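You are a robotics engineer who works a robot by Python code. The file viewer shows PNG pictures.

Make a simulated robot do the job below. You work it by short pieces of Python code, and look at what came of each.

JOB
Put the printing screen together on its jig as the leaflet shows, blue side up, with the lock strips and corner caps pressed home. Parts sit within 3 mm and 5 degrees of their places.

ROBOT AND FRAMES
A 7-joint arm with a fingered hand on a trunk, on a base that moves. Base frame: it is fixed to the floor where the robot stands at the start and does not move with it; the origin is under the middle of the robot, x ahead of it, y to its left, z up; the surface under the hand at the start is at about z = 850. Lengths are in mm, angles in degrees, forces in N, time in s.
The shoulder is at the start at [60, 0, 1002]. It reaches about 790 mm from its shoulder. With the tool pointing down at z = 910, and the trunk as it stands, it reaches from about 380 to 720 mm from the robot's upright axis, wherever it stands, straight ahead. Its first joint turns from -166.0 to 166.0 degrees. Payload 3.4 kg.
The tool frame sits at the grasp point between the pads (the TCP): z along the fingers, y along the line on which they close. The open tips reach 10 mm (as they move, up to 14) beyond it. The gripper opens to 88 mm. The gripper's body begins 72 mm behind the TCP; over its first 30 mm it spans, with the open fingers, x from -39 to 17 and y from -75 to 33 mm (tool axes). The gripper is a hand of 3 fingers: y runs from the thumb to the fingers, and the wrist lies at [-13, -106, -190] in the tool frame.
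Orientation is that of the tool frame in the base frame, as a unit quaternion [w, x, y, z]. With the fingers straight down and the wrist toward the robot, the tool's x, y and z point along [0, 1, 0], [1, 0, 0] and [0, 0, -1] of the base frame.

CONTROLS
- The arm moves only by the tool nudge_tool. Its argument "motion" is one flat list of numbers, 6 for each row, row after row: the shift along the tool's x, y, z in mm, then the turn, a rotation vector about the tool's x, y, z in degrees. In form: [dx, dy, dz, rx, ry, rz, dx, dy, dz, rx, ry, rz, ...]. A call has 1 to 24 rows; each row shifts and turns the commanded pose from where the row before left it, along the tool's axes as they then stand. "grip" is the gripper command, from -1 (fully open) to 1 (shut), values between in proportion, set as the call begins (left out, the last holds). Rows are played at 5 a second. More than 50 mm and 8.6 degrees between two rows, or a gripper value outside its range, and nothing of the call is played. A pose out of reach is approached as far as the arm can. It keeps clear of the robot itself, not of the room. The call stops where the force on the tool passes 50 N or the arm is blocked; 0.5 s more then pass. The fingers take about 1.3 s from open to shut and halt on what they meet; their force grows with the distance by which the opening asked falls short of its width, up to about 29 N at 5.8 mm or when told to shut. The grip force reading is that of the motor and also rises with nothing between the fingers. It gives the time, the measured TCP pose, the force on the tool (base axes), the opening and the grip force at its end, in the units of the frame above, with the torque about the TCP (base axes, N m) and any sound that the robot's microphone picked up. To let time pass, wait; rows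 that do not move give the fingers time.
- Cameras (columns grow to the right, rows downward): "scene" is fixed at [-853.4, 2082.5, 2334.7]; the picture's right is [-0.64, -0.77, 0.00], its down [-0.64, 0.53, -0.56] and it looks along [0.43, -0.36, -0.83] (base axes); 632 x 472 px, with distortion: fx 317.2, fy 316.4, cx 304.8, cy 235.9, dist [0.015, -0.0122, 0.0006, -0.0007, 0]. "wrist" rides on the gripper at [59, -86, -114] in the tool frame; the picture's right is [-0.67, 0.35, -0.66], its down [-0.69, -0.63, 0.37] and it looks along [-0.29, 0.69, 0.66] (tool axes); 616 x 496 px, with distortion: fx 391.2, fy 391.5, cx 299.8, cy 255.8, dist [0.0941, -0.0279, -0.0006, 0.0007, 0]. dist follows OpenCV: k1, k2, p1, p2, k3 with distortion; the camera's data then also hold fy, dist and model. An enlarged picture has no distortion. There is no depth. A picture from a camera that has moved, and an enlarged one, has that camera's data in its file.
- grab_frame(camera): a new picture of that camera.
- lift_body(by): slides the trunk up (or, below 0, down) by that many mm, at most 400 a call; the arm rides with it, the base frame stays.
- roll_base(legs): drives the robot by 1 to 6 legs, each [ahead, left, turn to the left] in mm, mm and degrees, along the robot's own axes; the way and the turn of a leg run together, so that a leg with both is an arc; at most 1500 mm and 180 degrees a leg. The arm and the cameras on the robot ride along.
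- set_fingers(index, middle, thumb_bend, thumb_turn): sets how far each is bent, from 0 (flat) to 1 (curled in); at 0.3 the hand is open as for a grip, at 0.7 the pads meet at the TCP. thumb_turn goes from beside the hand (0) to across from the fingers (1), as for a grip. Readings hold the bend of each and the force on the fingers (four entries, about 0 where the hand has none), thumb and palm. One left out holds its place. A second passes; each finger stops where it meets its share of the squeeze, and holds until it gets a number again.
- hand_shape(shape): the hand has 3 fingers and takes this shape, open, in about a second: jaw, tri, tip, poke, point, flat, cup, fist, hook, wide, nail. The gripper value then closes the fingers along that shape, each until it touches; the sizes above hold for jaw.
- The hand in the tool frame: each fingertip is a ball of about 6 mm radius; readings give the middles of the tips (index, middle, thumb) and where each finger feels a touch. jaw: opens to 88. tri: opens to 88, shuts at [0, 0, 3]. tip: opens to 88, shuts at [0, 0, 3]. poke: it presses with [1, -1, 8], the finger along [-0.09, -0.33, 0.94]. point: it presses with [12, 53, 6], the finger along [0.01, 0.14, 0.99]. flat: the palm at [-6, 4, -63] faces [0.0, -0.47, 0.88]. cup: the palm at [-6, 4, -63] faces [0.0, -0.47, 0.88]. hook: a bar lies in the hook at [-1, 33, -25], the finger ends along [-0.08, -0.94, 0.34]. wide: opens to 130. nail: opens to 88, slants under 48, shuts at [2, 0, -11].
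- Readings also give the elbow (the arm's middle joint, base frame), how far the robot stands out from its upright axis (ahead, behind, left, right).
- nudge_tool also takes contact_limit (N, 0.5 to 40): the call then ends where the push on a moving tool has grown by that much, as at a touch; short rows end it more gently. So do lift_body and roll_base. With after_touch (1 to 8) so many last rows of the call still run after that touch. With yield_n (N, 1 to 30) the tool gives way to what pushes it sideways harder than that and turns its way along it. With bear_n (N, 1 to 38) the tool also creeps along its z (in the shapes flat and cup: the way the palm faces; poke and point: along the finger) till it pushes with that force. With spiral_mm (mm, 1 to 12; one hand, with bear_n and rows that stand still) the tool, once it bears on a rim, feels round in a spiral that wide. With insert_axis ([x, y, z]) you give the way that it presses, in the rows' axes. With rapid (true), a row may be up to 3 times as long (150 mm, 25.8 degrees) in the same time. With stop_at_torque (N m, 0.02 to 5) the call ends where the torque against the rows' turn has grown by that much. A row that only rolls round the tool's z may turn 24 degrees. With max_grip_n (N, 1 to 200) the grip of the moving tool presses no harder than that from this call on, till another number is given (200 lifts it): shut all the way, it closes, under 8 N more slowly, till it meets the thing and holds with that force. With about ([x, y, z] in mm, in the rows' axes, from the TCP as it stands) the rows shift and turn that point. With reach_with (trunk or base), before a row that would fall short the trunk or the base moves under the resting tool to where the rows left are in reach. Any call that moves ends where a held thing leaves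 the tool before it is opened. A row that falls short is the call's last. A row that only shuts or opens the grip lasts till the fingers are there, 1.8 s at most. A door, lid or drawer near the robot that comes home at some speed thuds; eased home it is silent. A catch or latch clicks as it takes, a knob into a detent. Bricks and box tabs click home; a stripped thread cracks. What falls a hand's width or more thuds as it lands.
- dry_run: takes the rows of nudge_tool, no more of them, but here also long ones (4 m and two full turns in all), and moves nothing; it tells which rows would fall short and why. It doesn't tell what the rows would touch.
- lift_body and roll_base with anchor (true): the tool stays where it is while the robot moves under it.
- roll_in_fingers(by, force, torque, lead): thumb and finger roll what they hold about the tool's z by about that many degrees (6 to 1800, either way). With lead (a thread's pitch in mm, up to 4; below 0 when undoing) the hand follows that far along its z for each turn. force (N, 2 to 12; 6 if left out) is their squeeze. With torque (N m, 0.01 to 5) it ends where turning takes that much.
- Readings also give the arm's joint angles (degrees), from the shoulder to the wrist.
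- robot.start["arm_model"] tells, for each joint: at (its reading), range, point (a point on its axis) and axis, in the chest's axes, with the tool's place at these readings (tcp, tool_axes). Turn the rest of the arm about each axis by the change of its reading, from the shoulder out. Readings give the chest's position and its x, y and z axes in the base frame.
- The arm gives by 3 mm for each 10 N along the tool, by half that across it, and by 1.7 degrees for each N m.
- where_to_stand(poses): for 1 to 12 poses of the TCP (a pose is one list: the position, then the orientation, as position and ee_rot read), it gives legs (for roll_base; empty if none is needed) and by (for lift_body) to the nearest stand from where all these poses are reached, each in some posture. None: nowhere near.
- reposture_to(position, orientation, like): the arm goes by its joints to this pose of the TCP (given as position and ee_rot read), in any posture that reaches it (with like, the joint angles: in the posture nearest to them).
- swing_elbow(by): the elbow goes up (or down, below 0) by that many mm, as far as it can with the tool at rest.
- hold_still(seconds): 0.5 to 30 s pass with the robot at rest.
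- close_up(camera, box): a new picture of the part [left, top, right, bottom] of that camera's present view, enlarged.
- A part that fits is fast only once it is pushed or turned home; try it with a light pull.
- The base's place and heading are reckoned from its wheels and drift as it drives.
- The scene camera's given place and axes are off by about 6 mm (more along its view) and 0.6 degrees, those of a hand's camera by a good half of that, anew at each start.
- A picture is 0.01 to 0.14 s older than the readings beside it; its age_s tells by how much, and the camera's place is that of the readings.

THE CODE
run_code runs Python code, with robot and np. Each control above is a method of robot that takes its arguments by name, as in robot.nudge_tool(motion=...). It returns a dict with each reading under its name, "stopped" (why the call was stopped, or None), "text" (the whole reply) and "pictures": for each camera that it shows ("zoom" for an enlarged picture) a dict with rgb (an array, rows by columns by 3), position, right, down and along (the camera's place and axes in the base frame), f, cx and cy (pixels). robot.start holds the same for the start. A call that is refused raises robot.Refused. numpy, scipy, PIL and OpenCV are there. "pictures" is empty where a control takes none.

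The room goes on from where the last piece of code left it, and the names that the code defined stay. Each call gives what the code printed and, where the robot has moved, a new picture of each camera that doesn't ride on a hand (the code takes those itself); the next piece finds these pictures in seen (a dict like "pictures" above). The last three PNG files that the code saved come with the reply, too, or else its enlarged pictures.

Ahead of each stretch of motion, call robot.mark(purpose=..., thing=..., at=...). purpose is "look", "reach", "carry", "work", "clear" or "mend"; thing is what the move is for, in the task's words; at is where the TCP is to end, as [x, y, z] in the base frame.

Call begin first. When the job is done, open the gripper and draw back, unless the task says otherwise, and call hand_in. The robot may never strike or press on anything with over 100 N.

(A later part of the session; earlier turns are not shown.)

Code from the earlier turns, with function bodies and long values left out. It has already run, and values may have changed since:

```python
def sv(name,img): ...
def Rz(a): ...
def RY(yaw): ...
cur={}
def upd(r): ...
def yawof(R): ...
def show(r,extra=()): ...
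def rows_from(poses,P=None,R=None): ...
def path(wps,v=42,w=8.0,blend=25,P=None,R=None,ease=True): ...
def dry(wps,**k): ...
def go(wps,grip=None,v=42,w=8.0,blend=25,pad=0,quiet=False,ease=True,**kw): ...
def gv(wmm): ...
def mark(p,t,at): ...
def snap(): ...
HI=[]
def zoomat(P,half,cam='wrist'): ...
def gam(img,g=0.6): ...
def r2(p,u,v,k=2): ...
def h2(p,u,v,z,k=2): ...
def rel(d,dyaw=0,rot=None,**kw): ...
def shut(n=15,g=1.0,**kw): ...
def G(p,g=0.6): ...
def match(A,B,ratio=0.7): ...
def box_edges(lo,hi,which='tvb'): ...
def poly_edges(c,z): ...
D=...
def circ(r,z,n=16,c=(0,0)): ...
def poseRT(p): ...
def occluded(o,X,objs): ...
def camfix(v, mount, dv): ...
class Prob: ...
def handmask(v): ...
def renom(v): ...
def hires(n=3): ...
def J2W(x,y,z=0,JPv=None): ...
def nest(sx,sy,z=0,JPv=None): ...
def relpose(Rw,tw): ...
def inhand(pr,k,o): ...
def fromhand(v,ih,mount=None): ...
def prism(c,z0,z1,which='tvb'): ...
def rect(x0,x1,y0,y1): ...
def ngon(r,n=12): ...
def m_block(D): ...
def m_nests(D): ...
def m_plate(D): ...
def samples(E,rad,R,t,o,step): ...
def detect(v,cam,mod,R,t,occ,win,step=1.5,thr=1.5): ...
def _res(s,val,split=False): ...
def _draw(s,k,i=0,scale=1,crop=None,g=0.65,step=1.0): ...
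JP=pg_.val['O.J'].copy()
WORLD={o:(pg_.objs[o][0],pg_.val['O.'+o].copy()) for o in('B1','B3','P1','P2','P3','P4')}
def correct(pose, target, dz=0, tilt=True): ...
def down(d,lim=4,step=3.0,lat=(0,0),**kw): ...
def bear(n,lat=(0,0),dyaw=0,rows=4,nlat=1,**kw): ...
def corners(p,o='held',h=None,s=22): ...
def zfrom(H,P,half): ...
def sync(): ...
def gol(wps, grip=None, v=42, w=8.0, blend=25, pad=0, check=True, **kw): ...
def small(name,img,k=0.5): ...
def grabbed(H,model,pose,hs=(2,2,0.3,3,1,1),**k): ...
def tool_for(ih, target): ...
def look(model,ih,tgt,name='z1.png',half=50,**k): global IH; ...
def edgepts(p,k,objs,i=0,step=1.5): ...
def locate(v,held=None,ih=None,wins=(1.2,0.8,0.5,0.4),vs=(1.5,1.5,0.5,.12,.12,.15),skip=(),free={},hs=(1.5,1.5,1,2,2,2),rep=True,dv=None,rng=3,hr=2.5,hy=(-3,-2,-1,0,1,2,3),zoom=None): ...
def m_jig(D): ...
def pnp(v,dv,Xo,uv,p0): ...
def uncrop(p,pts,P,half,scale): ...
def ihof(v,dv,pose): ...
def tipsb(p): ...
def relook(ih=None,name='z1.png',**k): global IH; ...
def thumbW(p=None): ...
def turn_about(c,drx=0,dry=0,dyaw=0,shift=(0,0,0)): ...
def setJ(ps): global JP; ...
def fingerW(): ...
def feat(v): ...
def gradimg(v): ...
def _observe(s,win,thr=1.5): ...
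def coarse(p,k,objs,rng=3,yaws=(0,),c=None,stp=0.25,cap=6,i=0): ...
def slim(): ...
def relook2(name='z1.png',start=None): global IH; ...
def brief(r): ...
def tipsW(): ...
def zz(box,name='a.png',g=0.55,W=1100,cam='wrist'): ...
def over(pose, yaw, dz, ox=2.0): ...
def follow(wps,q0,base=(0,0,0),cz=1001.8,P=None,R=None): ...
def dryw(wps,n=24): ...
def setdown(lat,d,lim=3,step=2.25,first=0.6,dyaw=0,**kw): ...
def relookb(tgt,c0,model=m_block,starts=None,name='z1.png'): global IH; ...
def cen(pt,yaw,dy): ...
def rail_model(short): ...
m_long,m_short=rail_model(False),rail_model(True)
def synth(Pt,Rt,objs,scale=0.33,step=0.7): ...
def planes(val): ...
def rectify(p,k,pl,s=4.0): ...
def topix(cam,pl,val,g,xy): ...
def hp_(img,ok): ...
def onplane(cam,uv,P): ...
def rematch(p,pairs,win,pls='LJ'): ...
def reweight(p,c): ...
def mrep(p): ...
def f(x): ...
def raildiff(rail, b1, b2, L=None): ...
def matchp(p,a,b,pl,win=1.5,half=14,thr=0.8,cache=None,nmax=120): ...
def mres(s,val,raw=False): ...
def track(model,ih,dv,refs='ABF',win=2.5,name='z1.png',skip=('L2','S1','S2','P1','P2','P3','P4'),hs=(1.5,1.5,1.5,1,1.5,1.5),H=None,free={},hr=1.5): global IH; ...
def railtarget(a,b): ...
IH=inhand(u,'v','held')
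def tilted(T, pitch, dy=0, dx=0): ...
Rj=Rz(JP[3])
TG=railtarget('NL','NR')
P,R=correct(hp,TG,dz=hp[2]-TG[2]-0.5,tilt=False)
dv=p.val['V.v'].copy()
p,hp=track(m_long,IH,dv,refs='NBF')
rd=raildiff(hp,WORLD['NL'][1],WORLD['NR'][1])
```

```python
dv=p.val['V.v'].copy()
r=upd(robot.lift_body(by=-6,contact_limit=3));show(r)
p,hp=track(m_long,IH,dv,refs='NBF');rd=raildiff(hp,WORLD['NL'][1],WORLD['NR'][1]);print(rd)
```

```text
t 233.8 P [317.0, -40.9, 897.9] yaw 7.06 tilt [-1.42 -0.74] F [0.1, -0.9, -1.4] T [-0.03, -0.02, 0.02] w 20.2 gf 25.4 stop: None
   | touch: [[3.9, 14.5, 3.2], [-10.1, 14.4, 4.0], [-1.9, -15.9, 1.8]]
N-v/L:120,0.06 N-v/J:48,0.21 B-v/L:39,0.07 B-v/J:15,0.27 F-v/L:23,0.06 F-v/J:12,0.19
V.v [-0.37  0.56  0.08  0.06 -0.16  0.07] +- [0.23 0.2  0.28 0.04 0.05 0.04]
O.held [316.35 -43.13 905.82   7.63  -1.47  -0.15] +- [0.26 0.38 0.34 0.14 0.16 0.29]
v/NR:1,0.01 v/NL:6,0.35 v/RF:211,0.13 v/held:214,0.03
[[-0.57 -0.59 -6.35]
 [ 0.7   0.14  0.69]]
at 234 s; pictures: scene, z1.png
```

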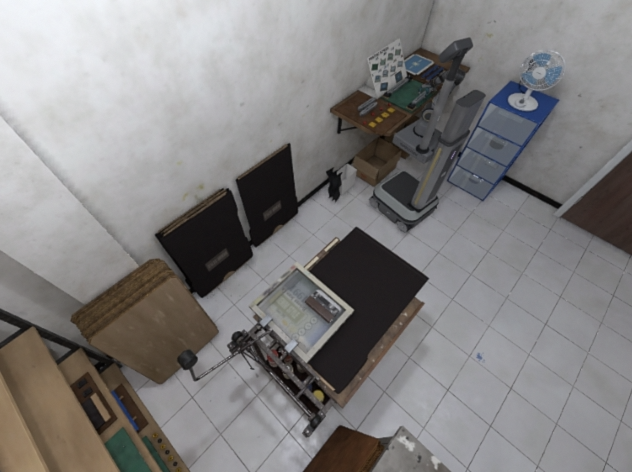

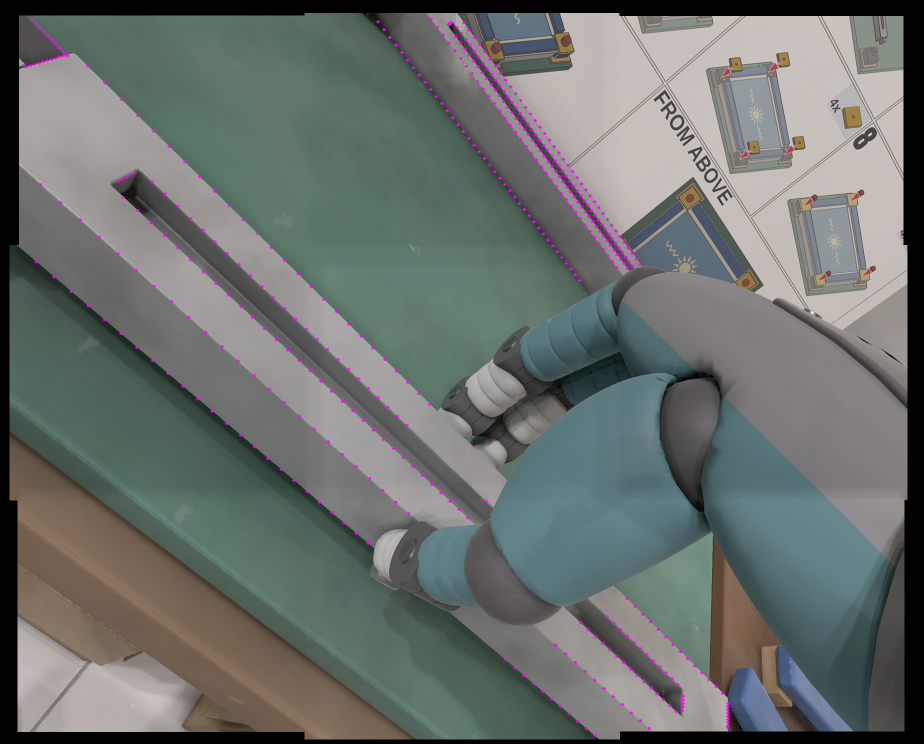

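```python
dv=p.val['V.v'].copy()
r=go([(cur['P']+Rj@[-0.6,0.1,0],cur['R'])],v=3,w=0.5,pad=2,ease=False)
p,hp=track(m_long,IH,dv,refs='NBF');rd=raildiff(hp,WORLD['NL'][1],WORLD['NR'][1]);print(rd)
```

```text
t 234.4 P [317.7, -42.9, 898.5] yaw 7.06 tilt [-1.42 -0.74] F [0.0, -0.2, -1.3] T [-0.02, 0.04, 0.0] w 20.3 gf 25.2 stop: None
   | mean force: [-0.13, -0.5, -1.68]
   | touch: [[3.4, 14.4, 3.5], [-10.6, 14.2, 4.4], [-1.1, -15.8, 1.6]]
   | joints allow a turn about the tool's z of: [40.0, -160.0]
N-v/L:120,0.06 N-v/J:34,0.24 B-v/L:35,0.06 B-v/J:8,0.38 F-v/L:20,0.05 F-v/J:10,0.15
V.v [-1.67  1.94 -0.41  0.04 -0.09  0.06] +- [0.24 0.21 0.28 0.04 0.05 0.04]
O.held [315.83 -45.02 905.36   7.16   0.12   0.01] +- [0.34 0.51 0.42 0.22 0.27 0.29]
v/NR:5,0.02 v/NL:4,0.31 v/RF:212,0.15 v/held:195,0.04
[[-0.19 -1.9  -3.  ]
 [-1.17 -1.26 -3.6 ]]
at 234 s; pictures: scene, z1.png
```

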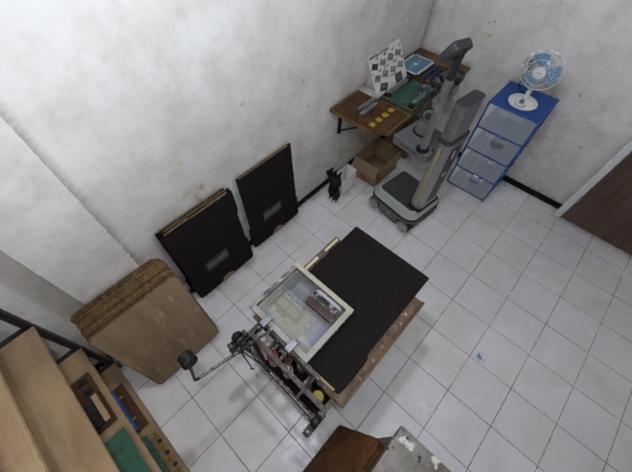

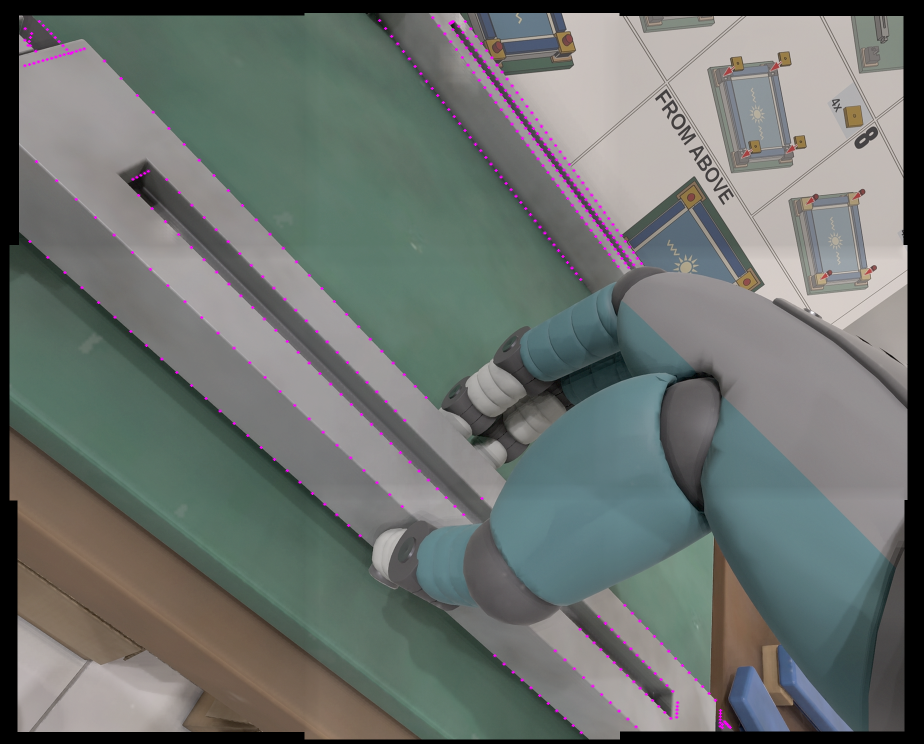

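```python
dv=p.val['V.v'].copy()
r=down(18,lim=5,step=3)
hq=fromhand(HI[-1],IH)
p,hp=track(m_long,IH,dv,refs='NBF',hr=2.5);rd=raildiff(hp,WORLD['NL'][1],WORLD['NR'][1]);print(rd,hp[2]-TG[2])
```

```text
t 236.4 P [316.6, -43.0, 882.8] yaw 7.06 tilt [-1.42 -0.74] F [1.3, -2.7, -0.9] T [0.02, 0.03, 0.01] w 20.3 gf 24.8 stop: stopped in row 6: the force on the tool changed by as much as was asked; the commanded pose now lies on the row's line, as far along as the tool got
   | touch: [[4.1, 13.6, 2.2], [-9.6, 13.9, 4.3], [-0.8, -16.1, 2.1]]
   | joints allow a turn about the tool's z of: [40.0, -170.0]
   | stopped in row 6: the force on the tool changed by as much as was asked; the commanded pose now lies on the row's line, as far along as the tool got
N-v/L:90,0.06 N-v/J:43,0.24 B-v/L:23,0.05 B-v/J:18,0.26 F-v/L:9,0.07 F-v/J:12,0.23
V.v [-1.39  2.11  0.08  0.04 -0.06  0.06] +- [0.17 0.15 0.14 0.04 0.03 0.03]
O.held [315.02 -43.45 890.2    7.38   0.03  -0.14] +- [0.22 0.41 0.25 0.14 0.18 0.28]
v/NR:26,0.12 v/NL:17,0.06 v/RF:203,0.18 v/held:213,0.03
[[ -1.25  -0.27 -18.42]
 [ -1.21   0.37 -18.49]] 0.5244860027677305
at 236 s; pictures: scene, z1.png
```

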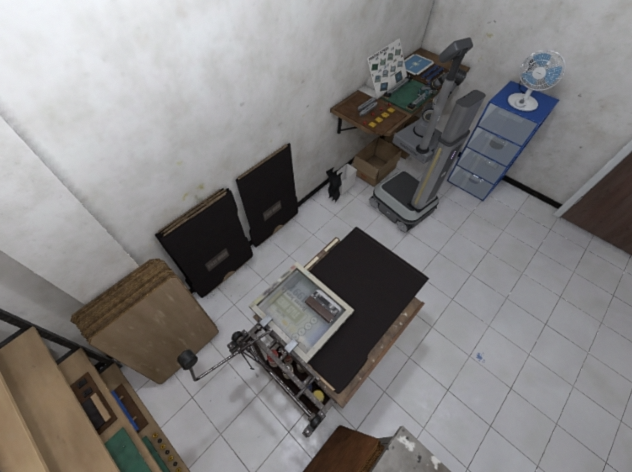

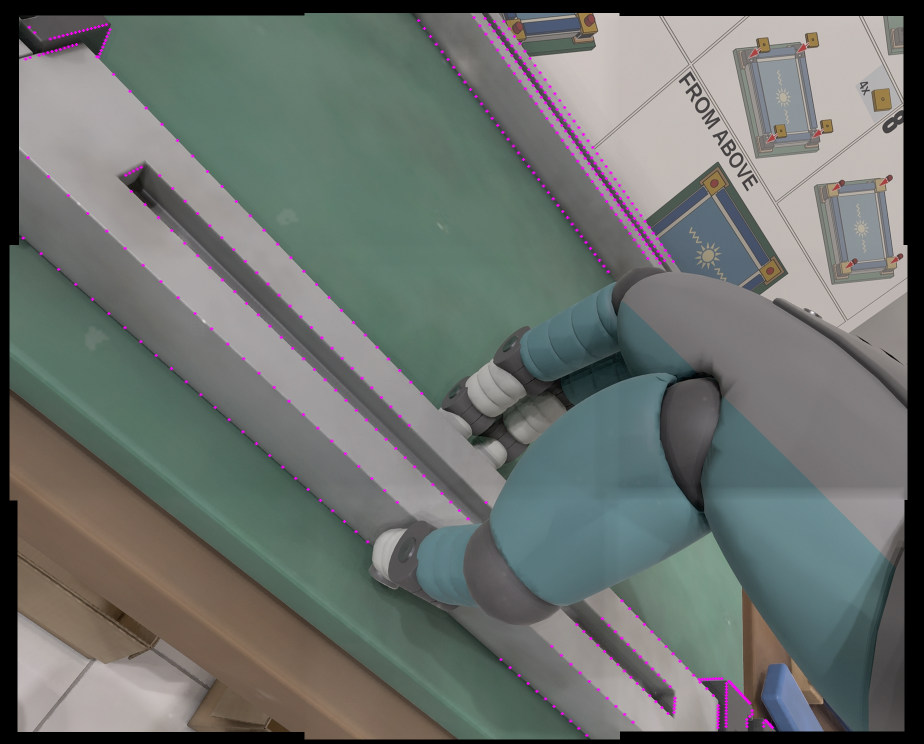

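```python
WORLD['RN']=(m_long,np.r_[hp[:2],TG[2],hp[3],0,0]);dvJ=p.val['V.v'].copy()
mark('clear','long rail',cur['P']+[0,0,50])
r=upd(robot.nudge_tool(motion=[0.0]*6,grip=gv(38)));brief(r)
s1=WORLD['S1'][1];dv=np.array([-0.8,3.6,-0.3,0,0,0.1])
Pg,Rg=over(s1,s1[3]-dv[5],30,ox=1.3);Pg=Pg-dv[:3]+Rg@[0,1.5,0]
SKJ=('J','NR','NL','FR','FL','RF','RN')
if r['gripper_width']>34:
    mark('reach','short rail',Pg)
    r=gol([(cur['P']+[0,0,55],cur['R']),(np.array([420,100,945.]),Rg),(Pg+[0,0,28],Rg),(Pg,Rg)],pad=1)
    H=hires()
    p=locate(H,dv=dv,skip=SKJ,rng=2.5)
    sv('z1.png',p.draw('v',scale=0.5))
```

```text
t 237.9 F [0.4, 0.3, 0.2] T [-0.02, 0.03, -0.03] ff [0.0, 0.0] 0.1 bend [0.52, 0.52, 0.52, 1.0] tips [[5.1, 25.3, 2.2], [-9.6, 24.8, 2.5], [0.6, -25.7, 3.2]] touch None None
t 241.3 P [542.4, 332.9, 907.7] yaw 4.62 tilt [-0.08  0.08] F [-0.6, -0.4, -0.1] T [-0.02, -0.03, 0.0] w 38.6 gf 0.1 stop: None
   | joints allow a turn about the tool's z of: [130.0, 0.0]
   aim [541.9  332.38 909.87] rows 15 joints [-17.2, 13.0, 0.3, 109.9, -20.1, 22.1, 28.6]
V.v [-0.71  3.7  -0.26 -0.01  0.    0.15] +- [0.06 0.1  0.1  0.08 0.09 0.04]
v/S1:341,0.03 v/S2:163,0.03
at 241 s; pictures: scene, z1.png
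```

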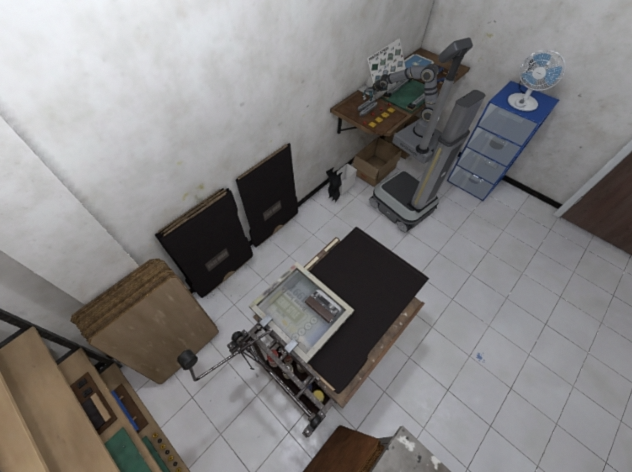

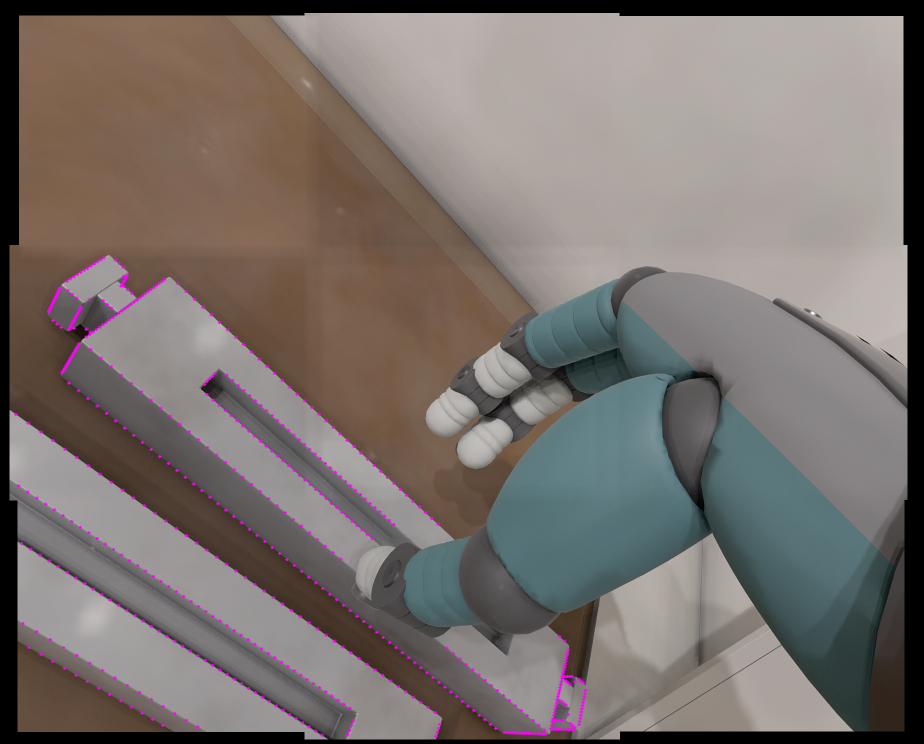

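```python
dv=p.val['V.v'].copy();HS1=H;dvS1=dv.copy()
Pg,Rg=over(s1,s1[3]-dv[5],-5.0,ox=1.3);Pg=Pg-dv[:3]+Rg@[0,1.3,0]
mark('reach','short rail',Pg)
r=go([(Pg+[0,0,14],Rg),(Pg,Rg)],v=14,pad=1,blend=6)
H=hires();p=locate(H,dv=dv,skip=SKJ,rng=2)
O=cur['P']+p.val['V.v'][:3];e=cur['R'].T@(s1[:3]-O);print('rail in tool',e,r['fingertips'])
dv=p.val['V.v'].copy()
if abs(e[0]+1.3)<2 and abs(e[1])<3.5:
    r=shut(25);del WORLD['S1']
    H=hires();p,IH=grabbed(H,m_short,s1-np.r_[dv[:3],0,0,0],dv=dv,skip=SKJ,rng=1.5,hr=3);print(tipsb(p))
sv('z1.png',p.draw('v',scale=0.5))
TG=railtarget('FR','NR');print(TG);Pt,Rt=tool_for(IH,TG);Pt=Pt-[-0.7,2.3,0];print(Pt,yawof(Rt))
W=[(cur['P']+[0,0,66],cur['R']),(np.array([450,230,950.]),RY(-30)),(Pt+Rz(JP[3])@[0,60,62],Rt),(Pt+[0,0,55],Rt),(Pt+[0,0,30],Rt)]
print(dryw(W+[(Pt,Rt)]))
```

```text
t 242.5 P [541.2, 332.0, 879.3] yaw 4.62 tilt [0.08 0.08] F [0.7, -0.4, 0.4] T [-0.03, -0.04, -0.03] w 38.1 gf 0.2 stop: None
   | touch: [-, -, [-0.1, -33.9, -1.5]]
   | joints allow a turn about the tool's z of: [130.0, 0.0]
V.v [-0.84  4.22 -0.75 -0.06  0.03  0.11] +- [0.05 0.07 0.09 0.07 0.09 0.05]
v/S1:327,0.04 v/S2:170,0.03
rail in tool [-1.6  -0.78 -1.02] [[5.1, 25.3, 2.2], [-9.6, 24.8, 2.5], [0.6, -25.7, 3.2]]
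t 243.8 P [540.6, 332.4, 879.1] yaw 4.62 tilt [-0.08  0.08] F [0.1, 0.8, 0.1] T [0.04, 0.01, 0.03] w 22.7 gf 24.8 stop: None
   | mean force: [-0.07, 0.14, -0.02]
   | finger forces: [14.4, 7.7, 0.1, 0.0, 22.2, 0.0]
   | fingertips: [[4.4, 17.4, 2.3], [-8.9, 18.0, 3.4], [0.4, -19.0, 1.6]]
   | touch: [[4.0, 15.5, 3.1], [-8.2, 13.5, 2.4], [-0.5, -15.9, 1.3]]
   | joints allow a turn about the tool's z of: [130.0, 0.0]
V.v [ 0.13  4.11 -1.03 -0.05  0.02  0.11] +- [0.11 0.41 0.23 0.11 0.11 0.08]
O.held [540.87 334.57 879.59   3.91  -0.11   0.06] +- [0.14 0.44 0.23 0.14 0.2  0.26]
v/S2:176,0.03 v/held:306,0.03
[[ 17.34   6.56  -3.82]
 [ 18.1   -6.73  -4.92]
 [-19.01   2.11  -3.1 ]]
[np.float64(444.36301348716404), np.float64(-178.47938830093548), np.float64(889.6795830540271), np.float64(-82.72752247919072)]
[ 447.06 -180.36  887.86] -81.92937387430946
every row is in reach
at 244 s; pictures: scene, z1.png
```

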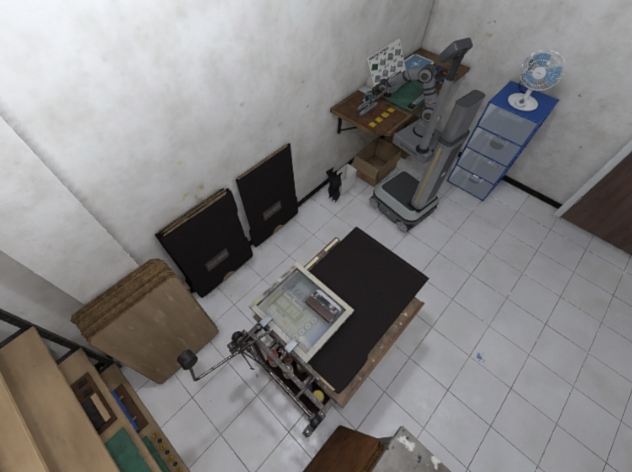

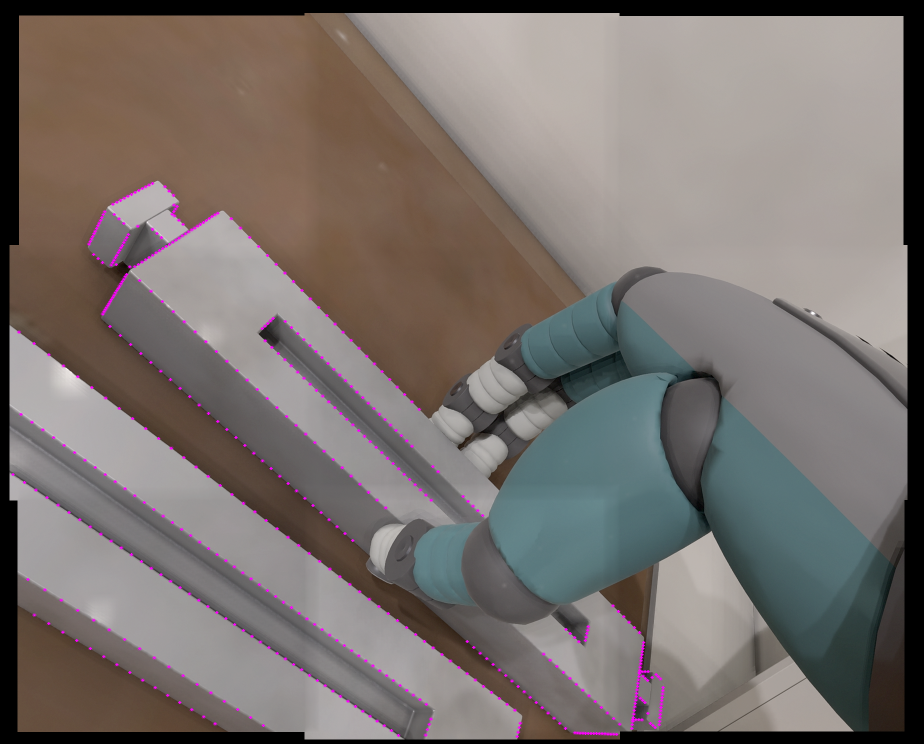

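```python
mark('carry','short rail',Pt)
r=gol(W[:3]+[(Pt+[0,0,55],Rt),(Pt+[0,0,33],Rt)],pad=3,v=36)
H=hires();HR1=H;SK=('S2','P1','P2','P3','P4')
fb=(.5,.5,0.03,0.6,0.001,0.001)
p=locate(H,m_short,IH,dv=[-0.7,2.3,0,0,0,0],skip=SK,rng=3,hr=1.5,hy=(-1,-.5,0,.5,1),free={'FR':fb,'NR':fb})
IH=inhand(p,'v','held');hp=p.val['O.held'].copy()
print(raildiff(hp,p.val['O.FR'],p.val['O.NR'],D['rs']))
sv('z1.png',p.draw('v',scale=0.65))
```

```text
t 248.3 P [445.9, -179.9, 920.1] yaw -82.20 tilt [0.11 0.01] F [-0.2, 0.6, -1.7] T [-0.01, -0.01, -0.01] w 22.4 gf 25.3 stop: None
   | mean force: [0.33, -0.35, -1.22]
   | touch: [[3.5, 16.4, 3.3], [-9.0, 14.8, 3.1], [-0.3, -15.6, 2.7]]
   | joints allow a turn about the tool's z of: [70.0, -130.0]
   aim [ 447.06 -180.36  920.86] rows 22 joints [20.5, 27.2, -24.1, 90.1, -21.6, 38.3, 56.0]
V.v [-1.19  2.79 -0.1  -0.    0.02 -0.01] +- [0.24 0.34 0.28 0.12 0.1  0.14]
O.NR [ 335.47 -192.34  892.36   97.38    0.     -0.  ] +- [0.37 0.48 0.03 0.57 0.   0.  ]
O.FR [ 553.21 -164.55  892.37  187.45   -0.     -0.  ] +- [0.21 0.28 0.03 0.27 0.   0.  ]
O.held [ 442.19 -178.3   921.57  -81.6     0.77   -0.28] +- [0.27 0.36 0.33 0.18 0.28 0.19]
v/NR:17,0.09 v/FR:83,0.06 v/RF:15,0.01 v/held:304,0.04
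[[-1.81  2.57 13.56]
 [-2.19 -1.29 12.25]]
at 248 s; pictures: scene, z1.png
```

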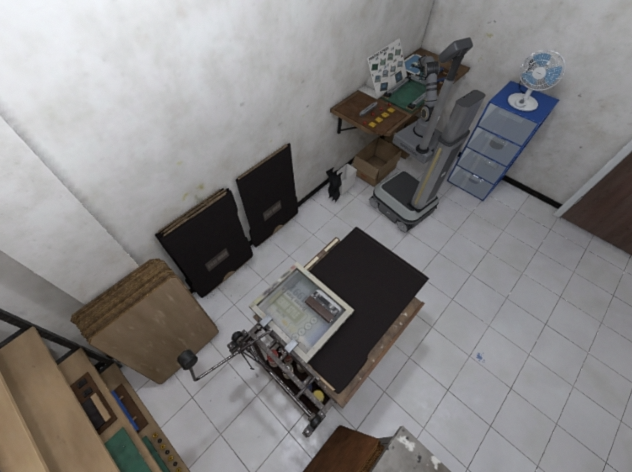

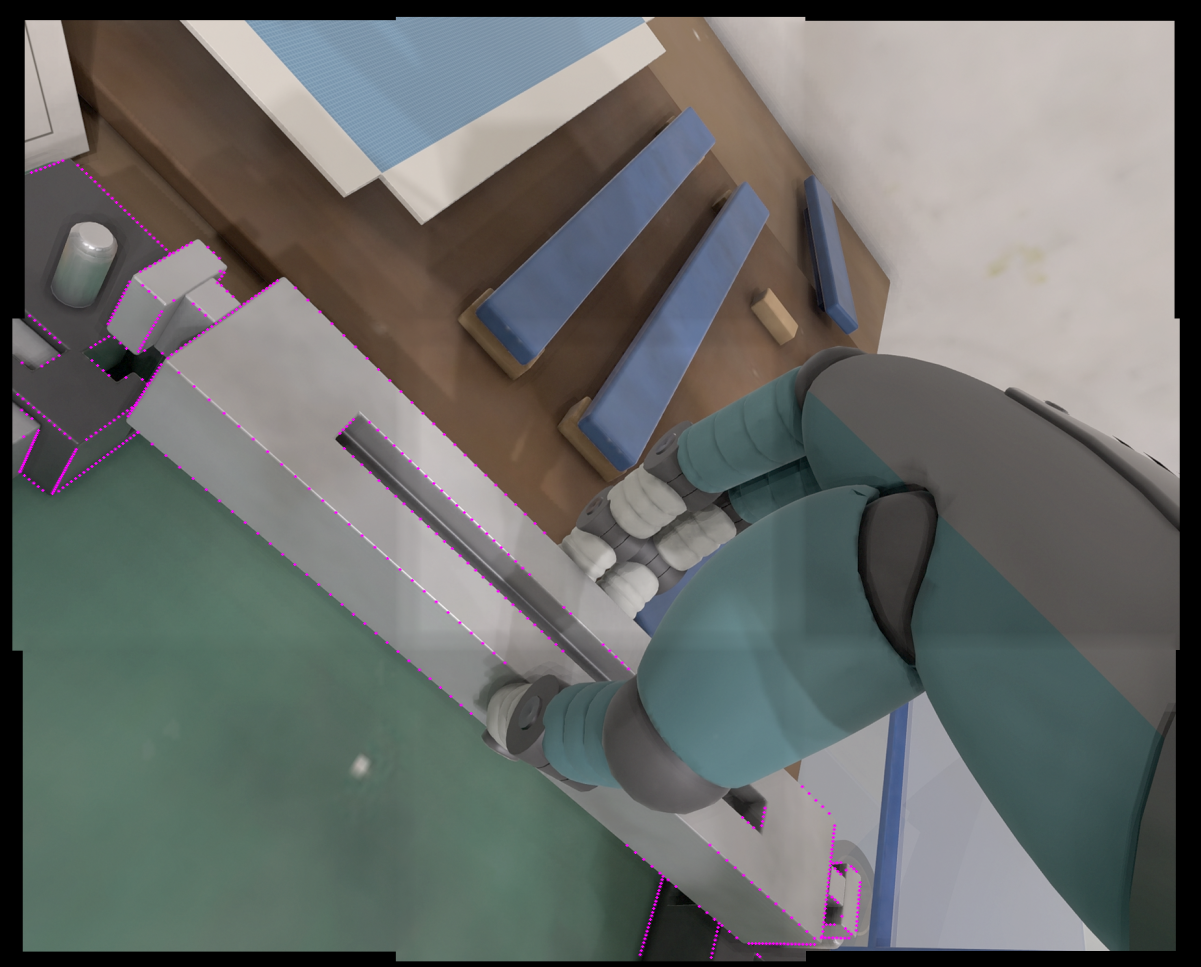

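```python
dv=p.val['V.v'].copy();dvR1=dv.copy()
p,hp=track(m_short,IH,dv,refs='BRN',H=HR1,skip=SK,free={'FR':fb,'NR':fb},name=None);print(raildiff(hp,p.val['O.FR'],p.val['O.NR'],D['rs']))
for k in('FR','NR'):WORLD[k]=(m_block,p.val['O.'+k].copy())
dv=p.val['V.v'].copy();dvR1=dv.copy();TG=railtarget('FR','NR')
P,R=correct(hp,TG,dz=26.5)
r=go([(P,R)],v=4,w=1,pad=2,ease=False)
p,hp=track(m_short,IH,dv,refs='BRN',skip=SK,free={'FR':fb,'NR':fb});print(raildiff(hp,p.val['O.FR'],p.val['O.NR'],D['rs']))
```

```text
R-v/J:14,0.33 N-v/J:6,0.32
V.v [-1.27  2.68  0.09  0.    0.03  0.08] +- [0.12 0.16 0.24 0.11 0.1  0.1 ]
O.NR [ 335.26 -192.38  892.36   97.42    0.      0.  ] +- [0.31 0.39 0.03 0.58 0.   0.  ]
O.FR [ 553.17 -164.59  892.37  187.52   -0.     -0.  ] +- [0.15 0.2  0.03 0.26 0.   0.  ]
O.held [ 442.12 -178.41  921.76  -81.51    0.79   -0.27] +- [0.18 0.2  0.29 0.15 0.28 0.19]
v/NR:16,0.12 v/FR:82,0.06 v/RF:15,0.10 v/held:305,0.04
[[-1.86  2.67 13.74]
 [-2.07 -1.53 12.45]]
t 249.2 P [446.0, -181.1, 914.4] yaw -83.23 tilt [-0.48  0.32] F [0.0, 0.4, -0.4] T [0.01, 0.03, 0.0] w 22.2 gf 25.0 stop: None
   | mean force: [-0.43, -0.07, -1.08]
   | touch: [[4.5, 15.5, 2.7], [-8.2, 15.3, 3.3], [-1.3, -14.4, 1.4]]
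   | joints allow a turn about the tool's z of: [70.0, -130.0]
R-v/J:14,0.30 N-v/J:3,0.19
V.v [0.16 2.91 0.45 0.01 0.03 0.04] +- [0.15 0.16 0.28 0.11 0.1  0.11]
O.NR [ 335.5  -192.3   892.36   97.36    0.     -0.  ] +- [0.33 0.46 0.03 0.58 0.   0.  ]
O.FR [ 553.06 -164.55  892.37  187.56   -0.     -0.  ] +- [0.19 0.24 0.03 0.28 0.   0.  ]
O.held [ 443.66 -178.98  916.58  -82.88    0.29   -0.1 ] +- [0.2  0.2  0.33 0.16 0.27 0.19]
v/NR:11,0.10 v/FR:82,0.05 v/RF:15,0.21 v/held:306,0.04
[[-0.36 -0.57  8.13]
 [-0.95 -0.16  7.7 ]]
at 249 s; pictures: scene, z1.png
```

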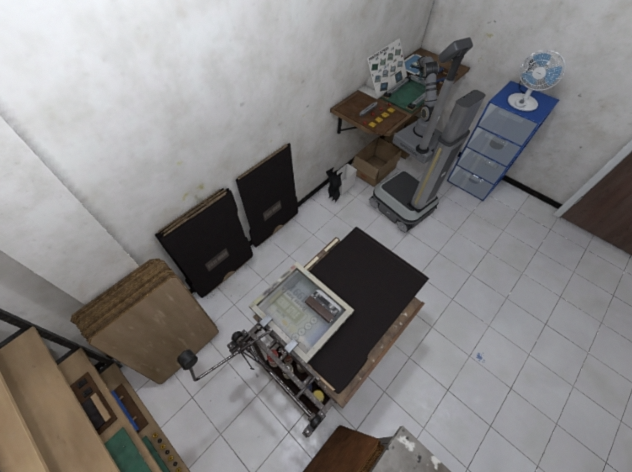

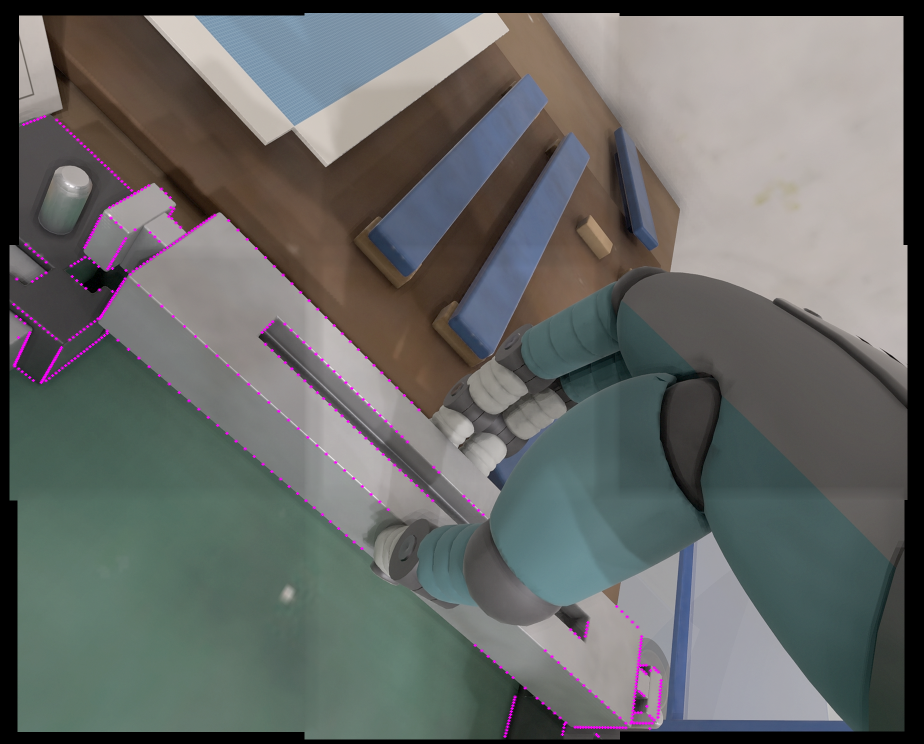

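```python
def trim(rd,L,dz,ax):
    # rd rows: first end (+ side), second end; ax: 0 rail lies along jig x, 1 along jig y
    sh=-rd[:,:2].mean(0);dy=np.degrees((rd[0,1]-rd[1,1])/(2*L))*-1 if ax==0 else np.degrees((rd[0,0]-rd[1,0])/(2*L))
    print('trim',sh,dy);return go([(cur['P']+Rj@[sh[0],sh[1],dz],Rz(dy)@cur['R'])],v=3,w=0.5,pad=2,ease=False)
dv=p.val['V.v'].copy();rd=raildiff(hp,p.val['O.FR'],p.val['O.NR'],D['rs'])
r=trim(rd,96.6,-1.5,0)
p,hp=track(m_short,IH,dv,refs='BRN',skip=SK,free={'FR':fb,'NR':fb});rd=raildiff(hp,p.val['O.FR'],p.val['O.NR'],D['rs']);print(rd)
```

```text
trim [0.65 0.37] 0.12179845303439617
t 249.9 P [449.2, -181.6, 913.5] yaw -83.23 tilt [-0.59  0.31] F [0.3, -0.4, -1.0] T [0.02, 0.03, 0.01] w 22.2 gf 25.0 stop: None
   | mean force: [-0.33, -0.35, -1.24]
   | touch: [[4.5, 15.2, 3.0], [-9.1, 15.6, 3.0], [-1.1, -16.2, 2.4]]
   | joints allow a turn about the tool's z of: [70.0, -130.0]
R-v/J:14,0.38 N-v/J:3,0.45
V.v [-1.43  3.54  0.17  0.01  0.06 -0.01] +- [0.12 0.15 0.23 0.11 0.1  0.11]
O.NR [ 335.31 -192.39  892.36   97.43    0.      0.  ] +- [0.33 0.41 0.03 0.59 0.   0.  ]
O.FR [ 553.3  -164.63  892.37  187.52   -0.     -0.  ] +- [0.16 0.24 0.03 0.26 0.   0.  ]
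O.held [ 445.13 -178.77  915.29  -82.89    0.19   -0.09] +- [0.18 0.2  0.29 0.16 0.28 0.19]
v/NR:10,0.07 v/FR:82,0.05 v/RF:16,0.01 v/held:305,0.04
[[ 0.9  -0.5   6.81]
 [ 0.73 -0.11  6.43]]
at 250 s; pictures: scene, z1.png
```

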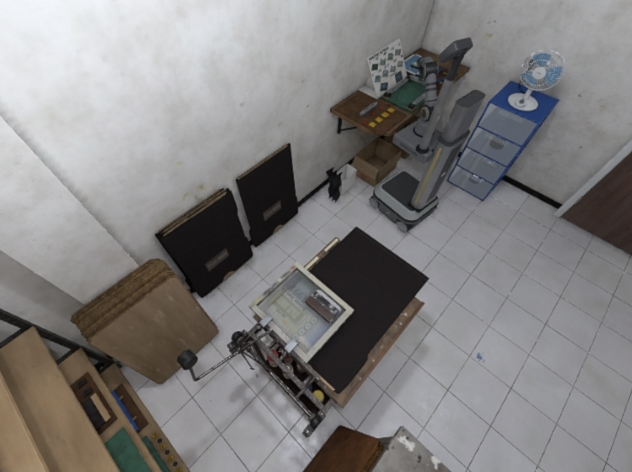

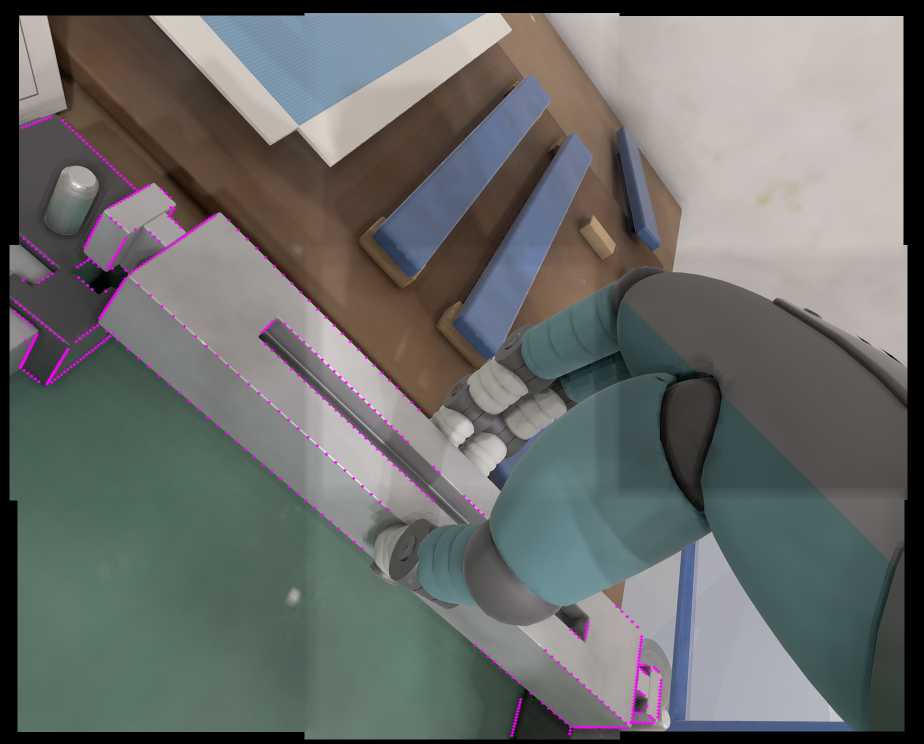

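```python
dv=p.val['V.v'].copy()
r=go([(cur['P']+Rj@[-0.6,0.3,-0.3],Rz(0.12)@cur['R'])],v=3,w=0.5,pad=2,ease=False)
p,hp=track(m_short,IH,dv,refs='BRN',skip=SK,free={'FR':fb,'NR':fb});rd=raildiff(hp,p.val['O.FR'],p.val['O.NR'],D['rs']);print(rd)
```

```text
t 250.6 P [448.5, -179.7, 914.6] yaw -83.23 tilt [-0.59  0.31] F [0.2, 0.1, -1.6] T [0.01, 0.02, -0.01] w 22.2 gf 25.2 stop: None
   | mean force: [-0.34, 0.42, -0.76]
   | touch: [[4.2, 15.5, 2.7], [-8.7, 14.6, 2.6], [-0.1, -15.0, 2.4]]
   | joints allow a turn about the tool's z of: [70.0, -130.0]
R-v/J:17,0.34 N-v/J:6,0.32
V.v [-1.    3.38 -0.5  -0.    0.02 -0.02] +- [0.11 0.15 0.22 0.11 0.1  0.1 ]
O.NR [ 335.19 -192.23  892.36   97.42    0.     -0.  ] +- [0.32 0.33 0.03 0.56 0.   0.  ]
O.FR [ 553.29 -164.57  892.37  187.59   -0.     -0.  ] +- [0.16 0.22 0.03 0.27 0.   0.  ]
O.held [ 445.29 -177.07  915.72  -84.24   -0.02   -0.25] +- [0.18 0.19 0.28 0.16 0.28 0.19]
v/NR:16,0.07 v/FR:84,0.05 v/RF:18,0.01 v/held:303,0.04
[[ 1.27 -1.23  7.47]
 [ 1.29  3.61  6.63]]
at 251 s; pictures: scene, z1.png
```

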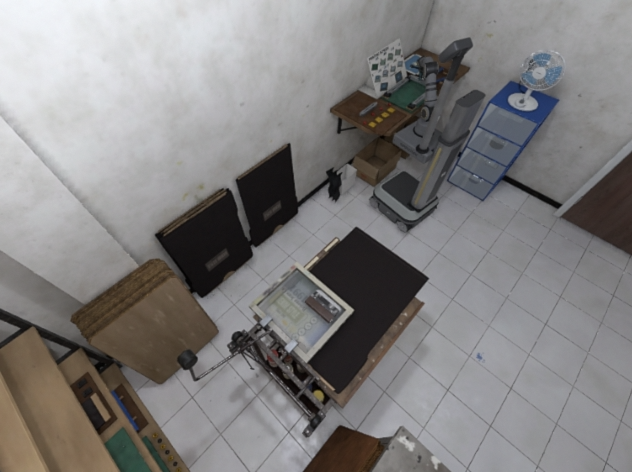

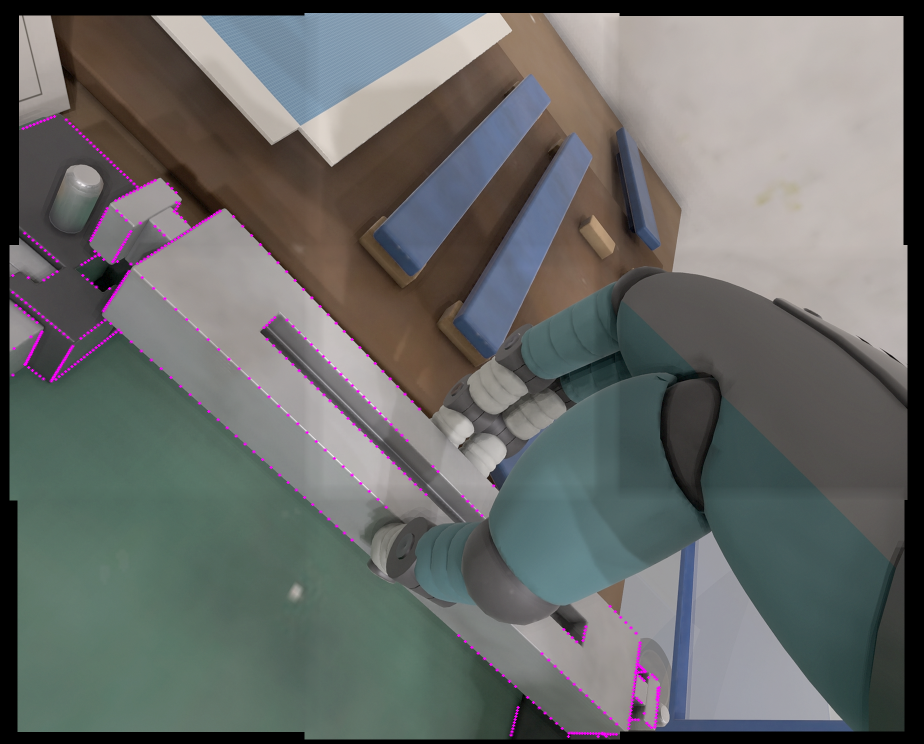

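```python
print(cur['r']['time'],cur['P'],yawof(cur['R']))
dv=p.val['V.v'].copy()
p,hp=track(m_short,IH,dv,refs='BRN',skip=SK,free={'FR':fb,'NR':fb});rd=raildiff(hp,p.val['O.FR'],p.val['O.NR'],D['rs']);print(rd)
print(HI[-1]['tP'],cur['r']['fingertips'],cur['r']['joint angles'])
```

```text
250.6 [ 448.5 -179.7  914.6] -83.23160889369755
R-v/J:17,0.30 N-v/J:6,0.28
V.v [-0.96  3.37 -0.53 -0.01  0.03 -0.04] +- [0.11 0.14 0.22 0.11 0.1  0.1 ]
O.NR [ 335.19 -192.2   892.36   97.42    0.      0.  ] +- [0.31 0.32 0.03 0.56 0.   0.  ]
O.FR [ 553.3  -164.59  892.37  187.55   -0.     -0.  ] +- [0.15 0.22 0.03 0.26 0.   0.  ]
O.held [ 445.34 -177.09  915.68  -84.27   -0.03   -0.23] +- [0.18 0.19 0.28 0.15 0.28 0.19]
v/NR:16,0.06 v/FR:84,0.05 v/RF:19,0.03 v/held:303,0.04
[[ 1.3  -1.28  7.38]
 [ 1.33  3.59  6.63]]
[ 448.29 -179.93  914.54] [[3.6, 18.0, 3.2], [-8.9, 18.0, 3.4], [0.8, -18.5, 1.9]] [19.2, 28.4, -25.0, 89.9, -22.5, 38.3, 58.5]
at 251 s; pictures: z1.png
```

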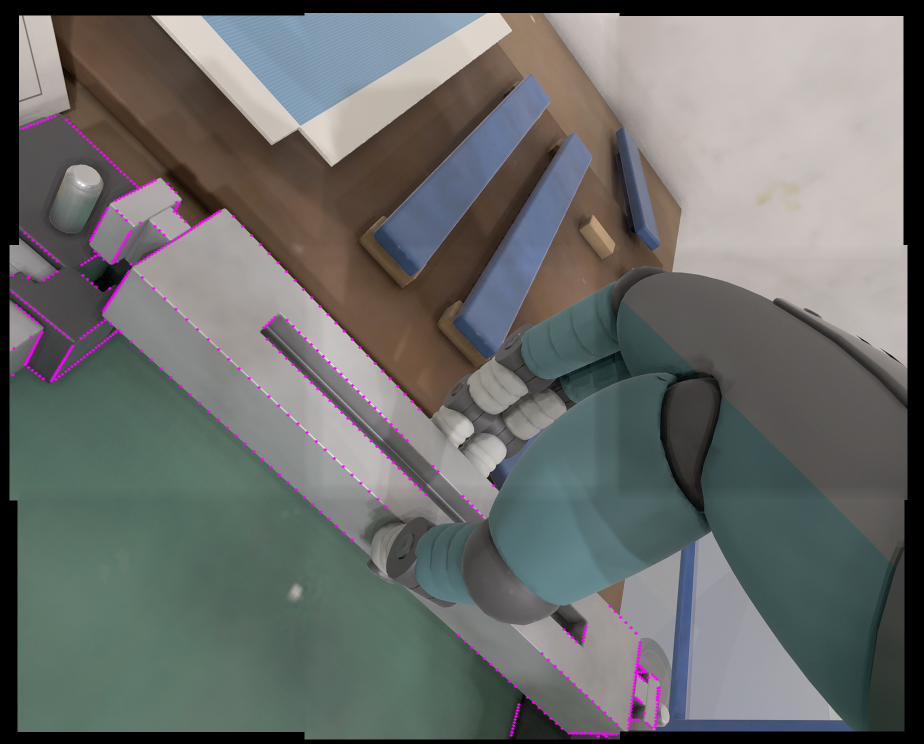

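```python
dv=p.val['V.v'].copy()
r=trim(rd,96.6,-0.8,0)
p,hp=track(m_short,IH,dv,refs='BRN',skip=SK,free={'FR':fb,'NR':fb});rd=raildiff(hp,p.val['O.FR'],p.val['O.NR'],D['rs']);print(rd)
```

```text
trim [-1.31 -1.15] 1.4429794105191236
t 251.7 P [447.5, -181.7, 912.2] yaw -81.74 tilt [-0.47  0.2 ] F [-0.8, 0.2, -1.5] T [0.02, -0.02, -0.01] w 22.1 gf 24.9 stop: None
   | mean force: [0.1, -0.13, -1.18]
   | touch: [[4.3, 15.6, 3.5], [-9.3, 14.4, 2.6], [0.4, -14.3, 1.4]]
   | joints allow a turn about the tool's z of: [70.0, -130.0]
R-v/J:13,0.39 N-v/J:5,0.20
V.v [-0.89  4.07  0.42  0.02  0.03  0.05] +- [0.11 0.14 0.21 0.11 0.09 0.09]
O.NR [ 335.21 -192.27  892.36   97.34    0.      0.  ] +- [0.34 0.36 0.03 0.55 0.   0.  ]
O.FR [ 553.19 -164.45  892.37  187.63   -0.     -0.  ] +- [0.16 0.2  0.03 0.24 0.   0.  ]
O.held [ 444.58 -177.89  914.43  -83.89   -0.05   -0.34] +- [0.19 0.19 0.28 0.16 0.28 0.2 ]
v/NR:13,0.13 v/FR:87,0.05 v/RF:19,0.05 v/held:289,0.04
[[ 0.59 -1.49  6.32]
 [ 0.47  2.34  5.21]]
at 252 s; pictures: scene, z1.png
```

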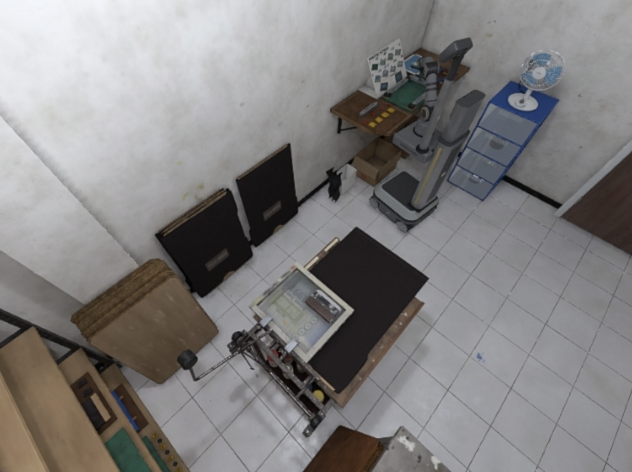

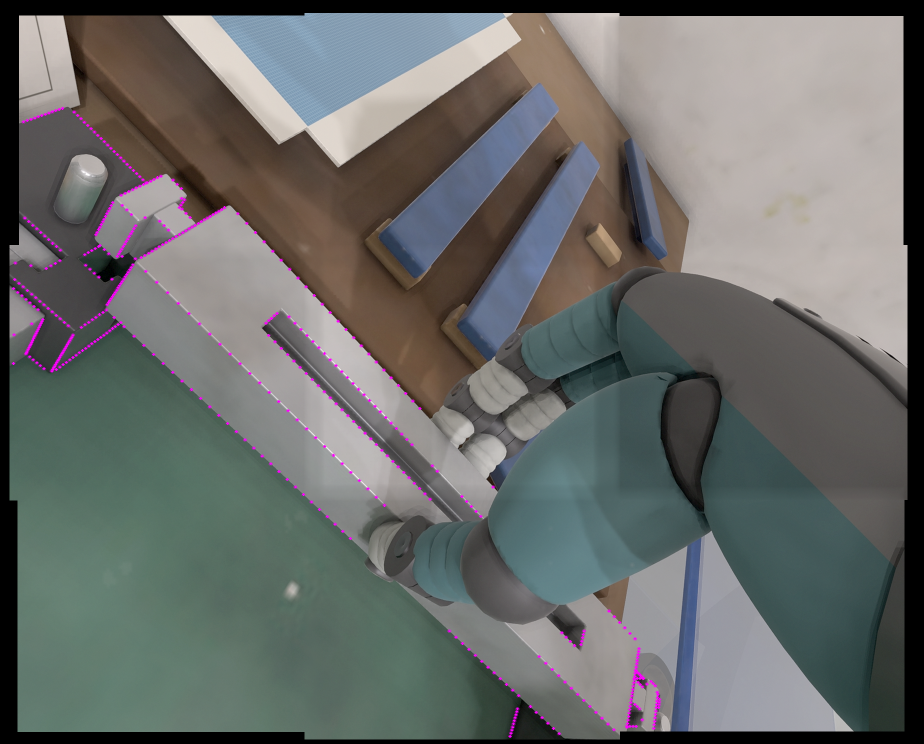

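```python
dv=p.val['V.v'].copy()
for k in('FR','NR'):WORLD[k]=(m_block,p.val['O.'+k].copy())
TG=railtarget('FR','NR')
P,R=correct(hp,tilted(TG,-0.7,dy=-0.1),dz=22.6)
r=go([(P+[0,0,1.8],R),(P,R)],v=2,w=0.5,pad=2,ease=False,blend=0)
p,hp=track(m_short,IH,dv,refs='BRN',skip=SK,free={'FR':fb,'NR':fb});rd=raildiff(hp,p.val['O.FR'],p.val['O.NR'],D['rs']);print(rd,r['fingertips'])
```

```text
t 253.2 P [448.2, -182.2, 911.7] yaw -80.12 tilt [-1.01  1.06] F [-0.3, -0.5, -0.8] T [0.0, 0.0, -0.01] w 22.1 gf 24.4 stop: None
   | mean force: [0.17, -0.09, -1.26]
   | touch: [[4.5, 14.9, 3.7], [-8.6, 13.9, 3.6], [0.3, -15.1, 2.0]]
   | joints allow a turn about the tool's z of: [70.0, -120.0]
R-v/J:14,0.29 N-v/J:3,0.14
V.v [-1.52  3.65  0.07  0.02  0.01  0.04] +- [0.11 0.14 0.2  0.11 0.09 0.09]
O.NR [ 335.06 -192.29  892.36   97.32    0.      0.  ] +- [0.35 0.5  0.03 0.56 0.   0.  ]
O.FR [ 553.18 -164.41  892.37  187.62   -0.     -0.  ] +- [0.16 0.19 0.03 0.24 0.   0.  ]
O.held [ 444.35 -178.94  913.4   -81.29   -0.34    0.37] +- [0.18 0.18 0.27 0.16 0.28 0.19]
v/NR:9,0.04 v/FR:93,0.06 v/RF:20,0.04 v/held:297,0.04
[[ 0.02  1.78  4.01]
 [ 0.06 -3.11  5.44]] [[3.6, 16.6, 3.8], [-8.9, 18.0, 3.4], [0.1, -19.8, 2.2]]
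at 253 s; pictures: scene, z1.png
```

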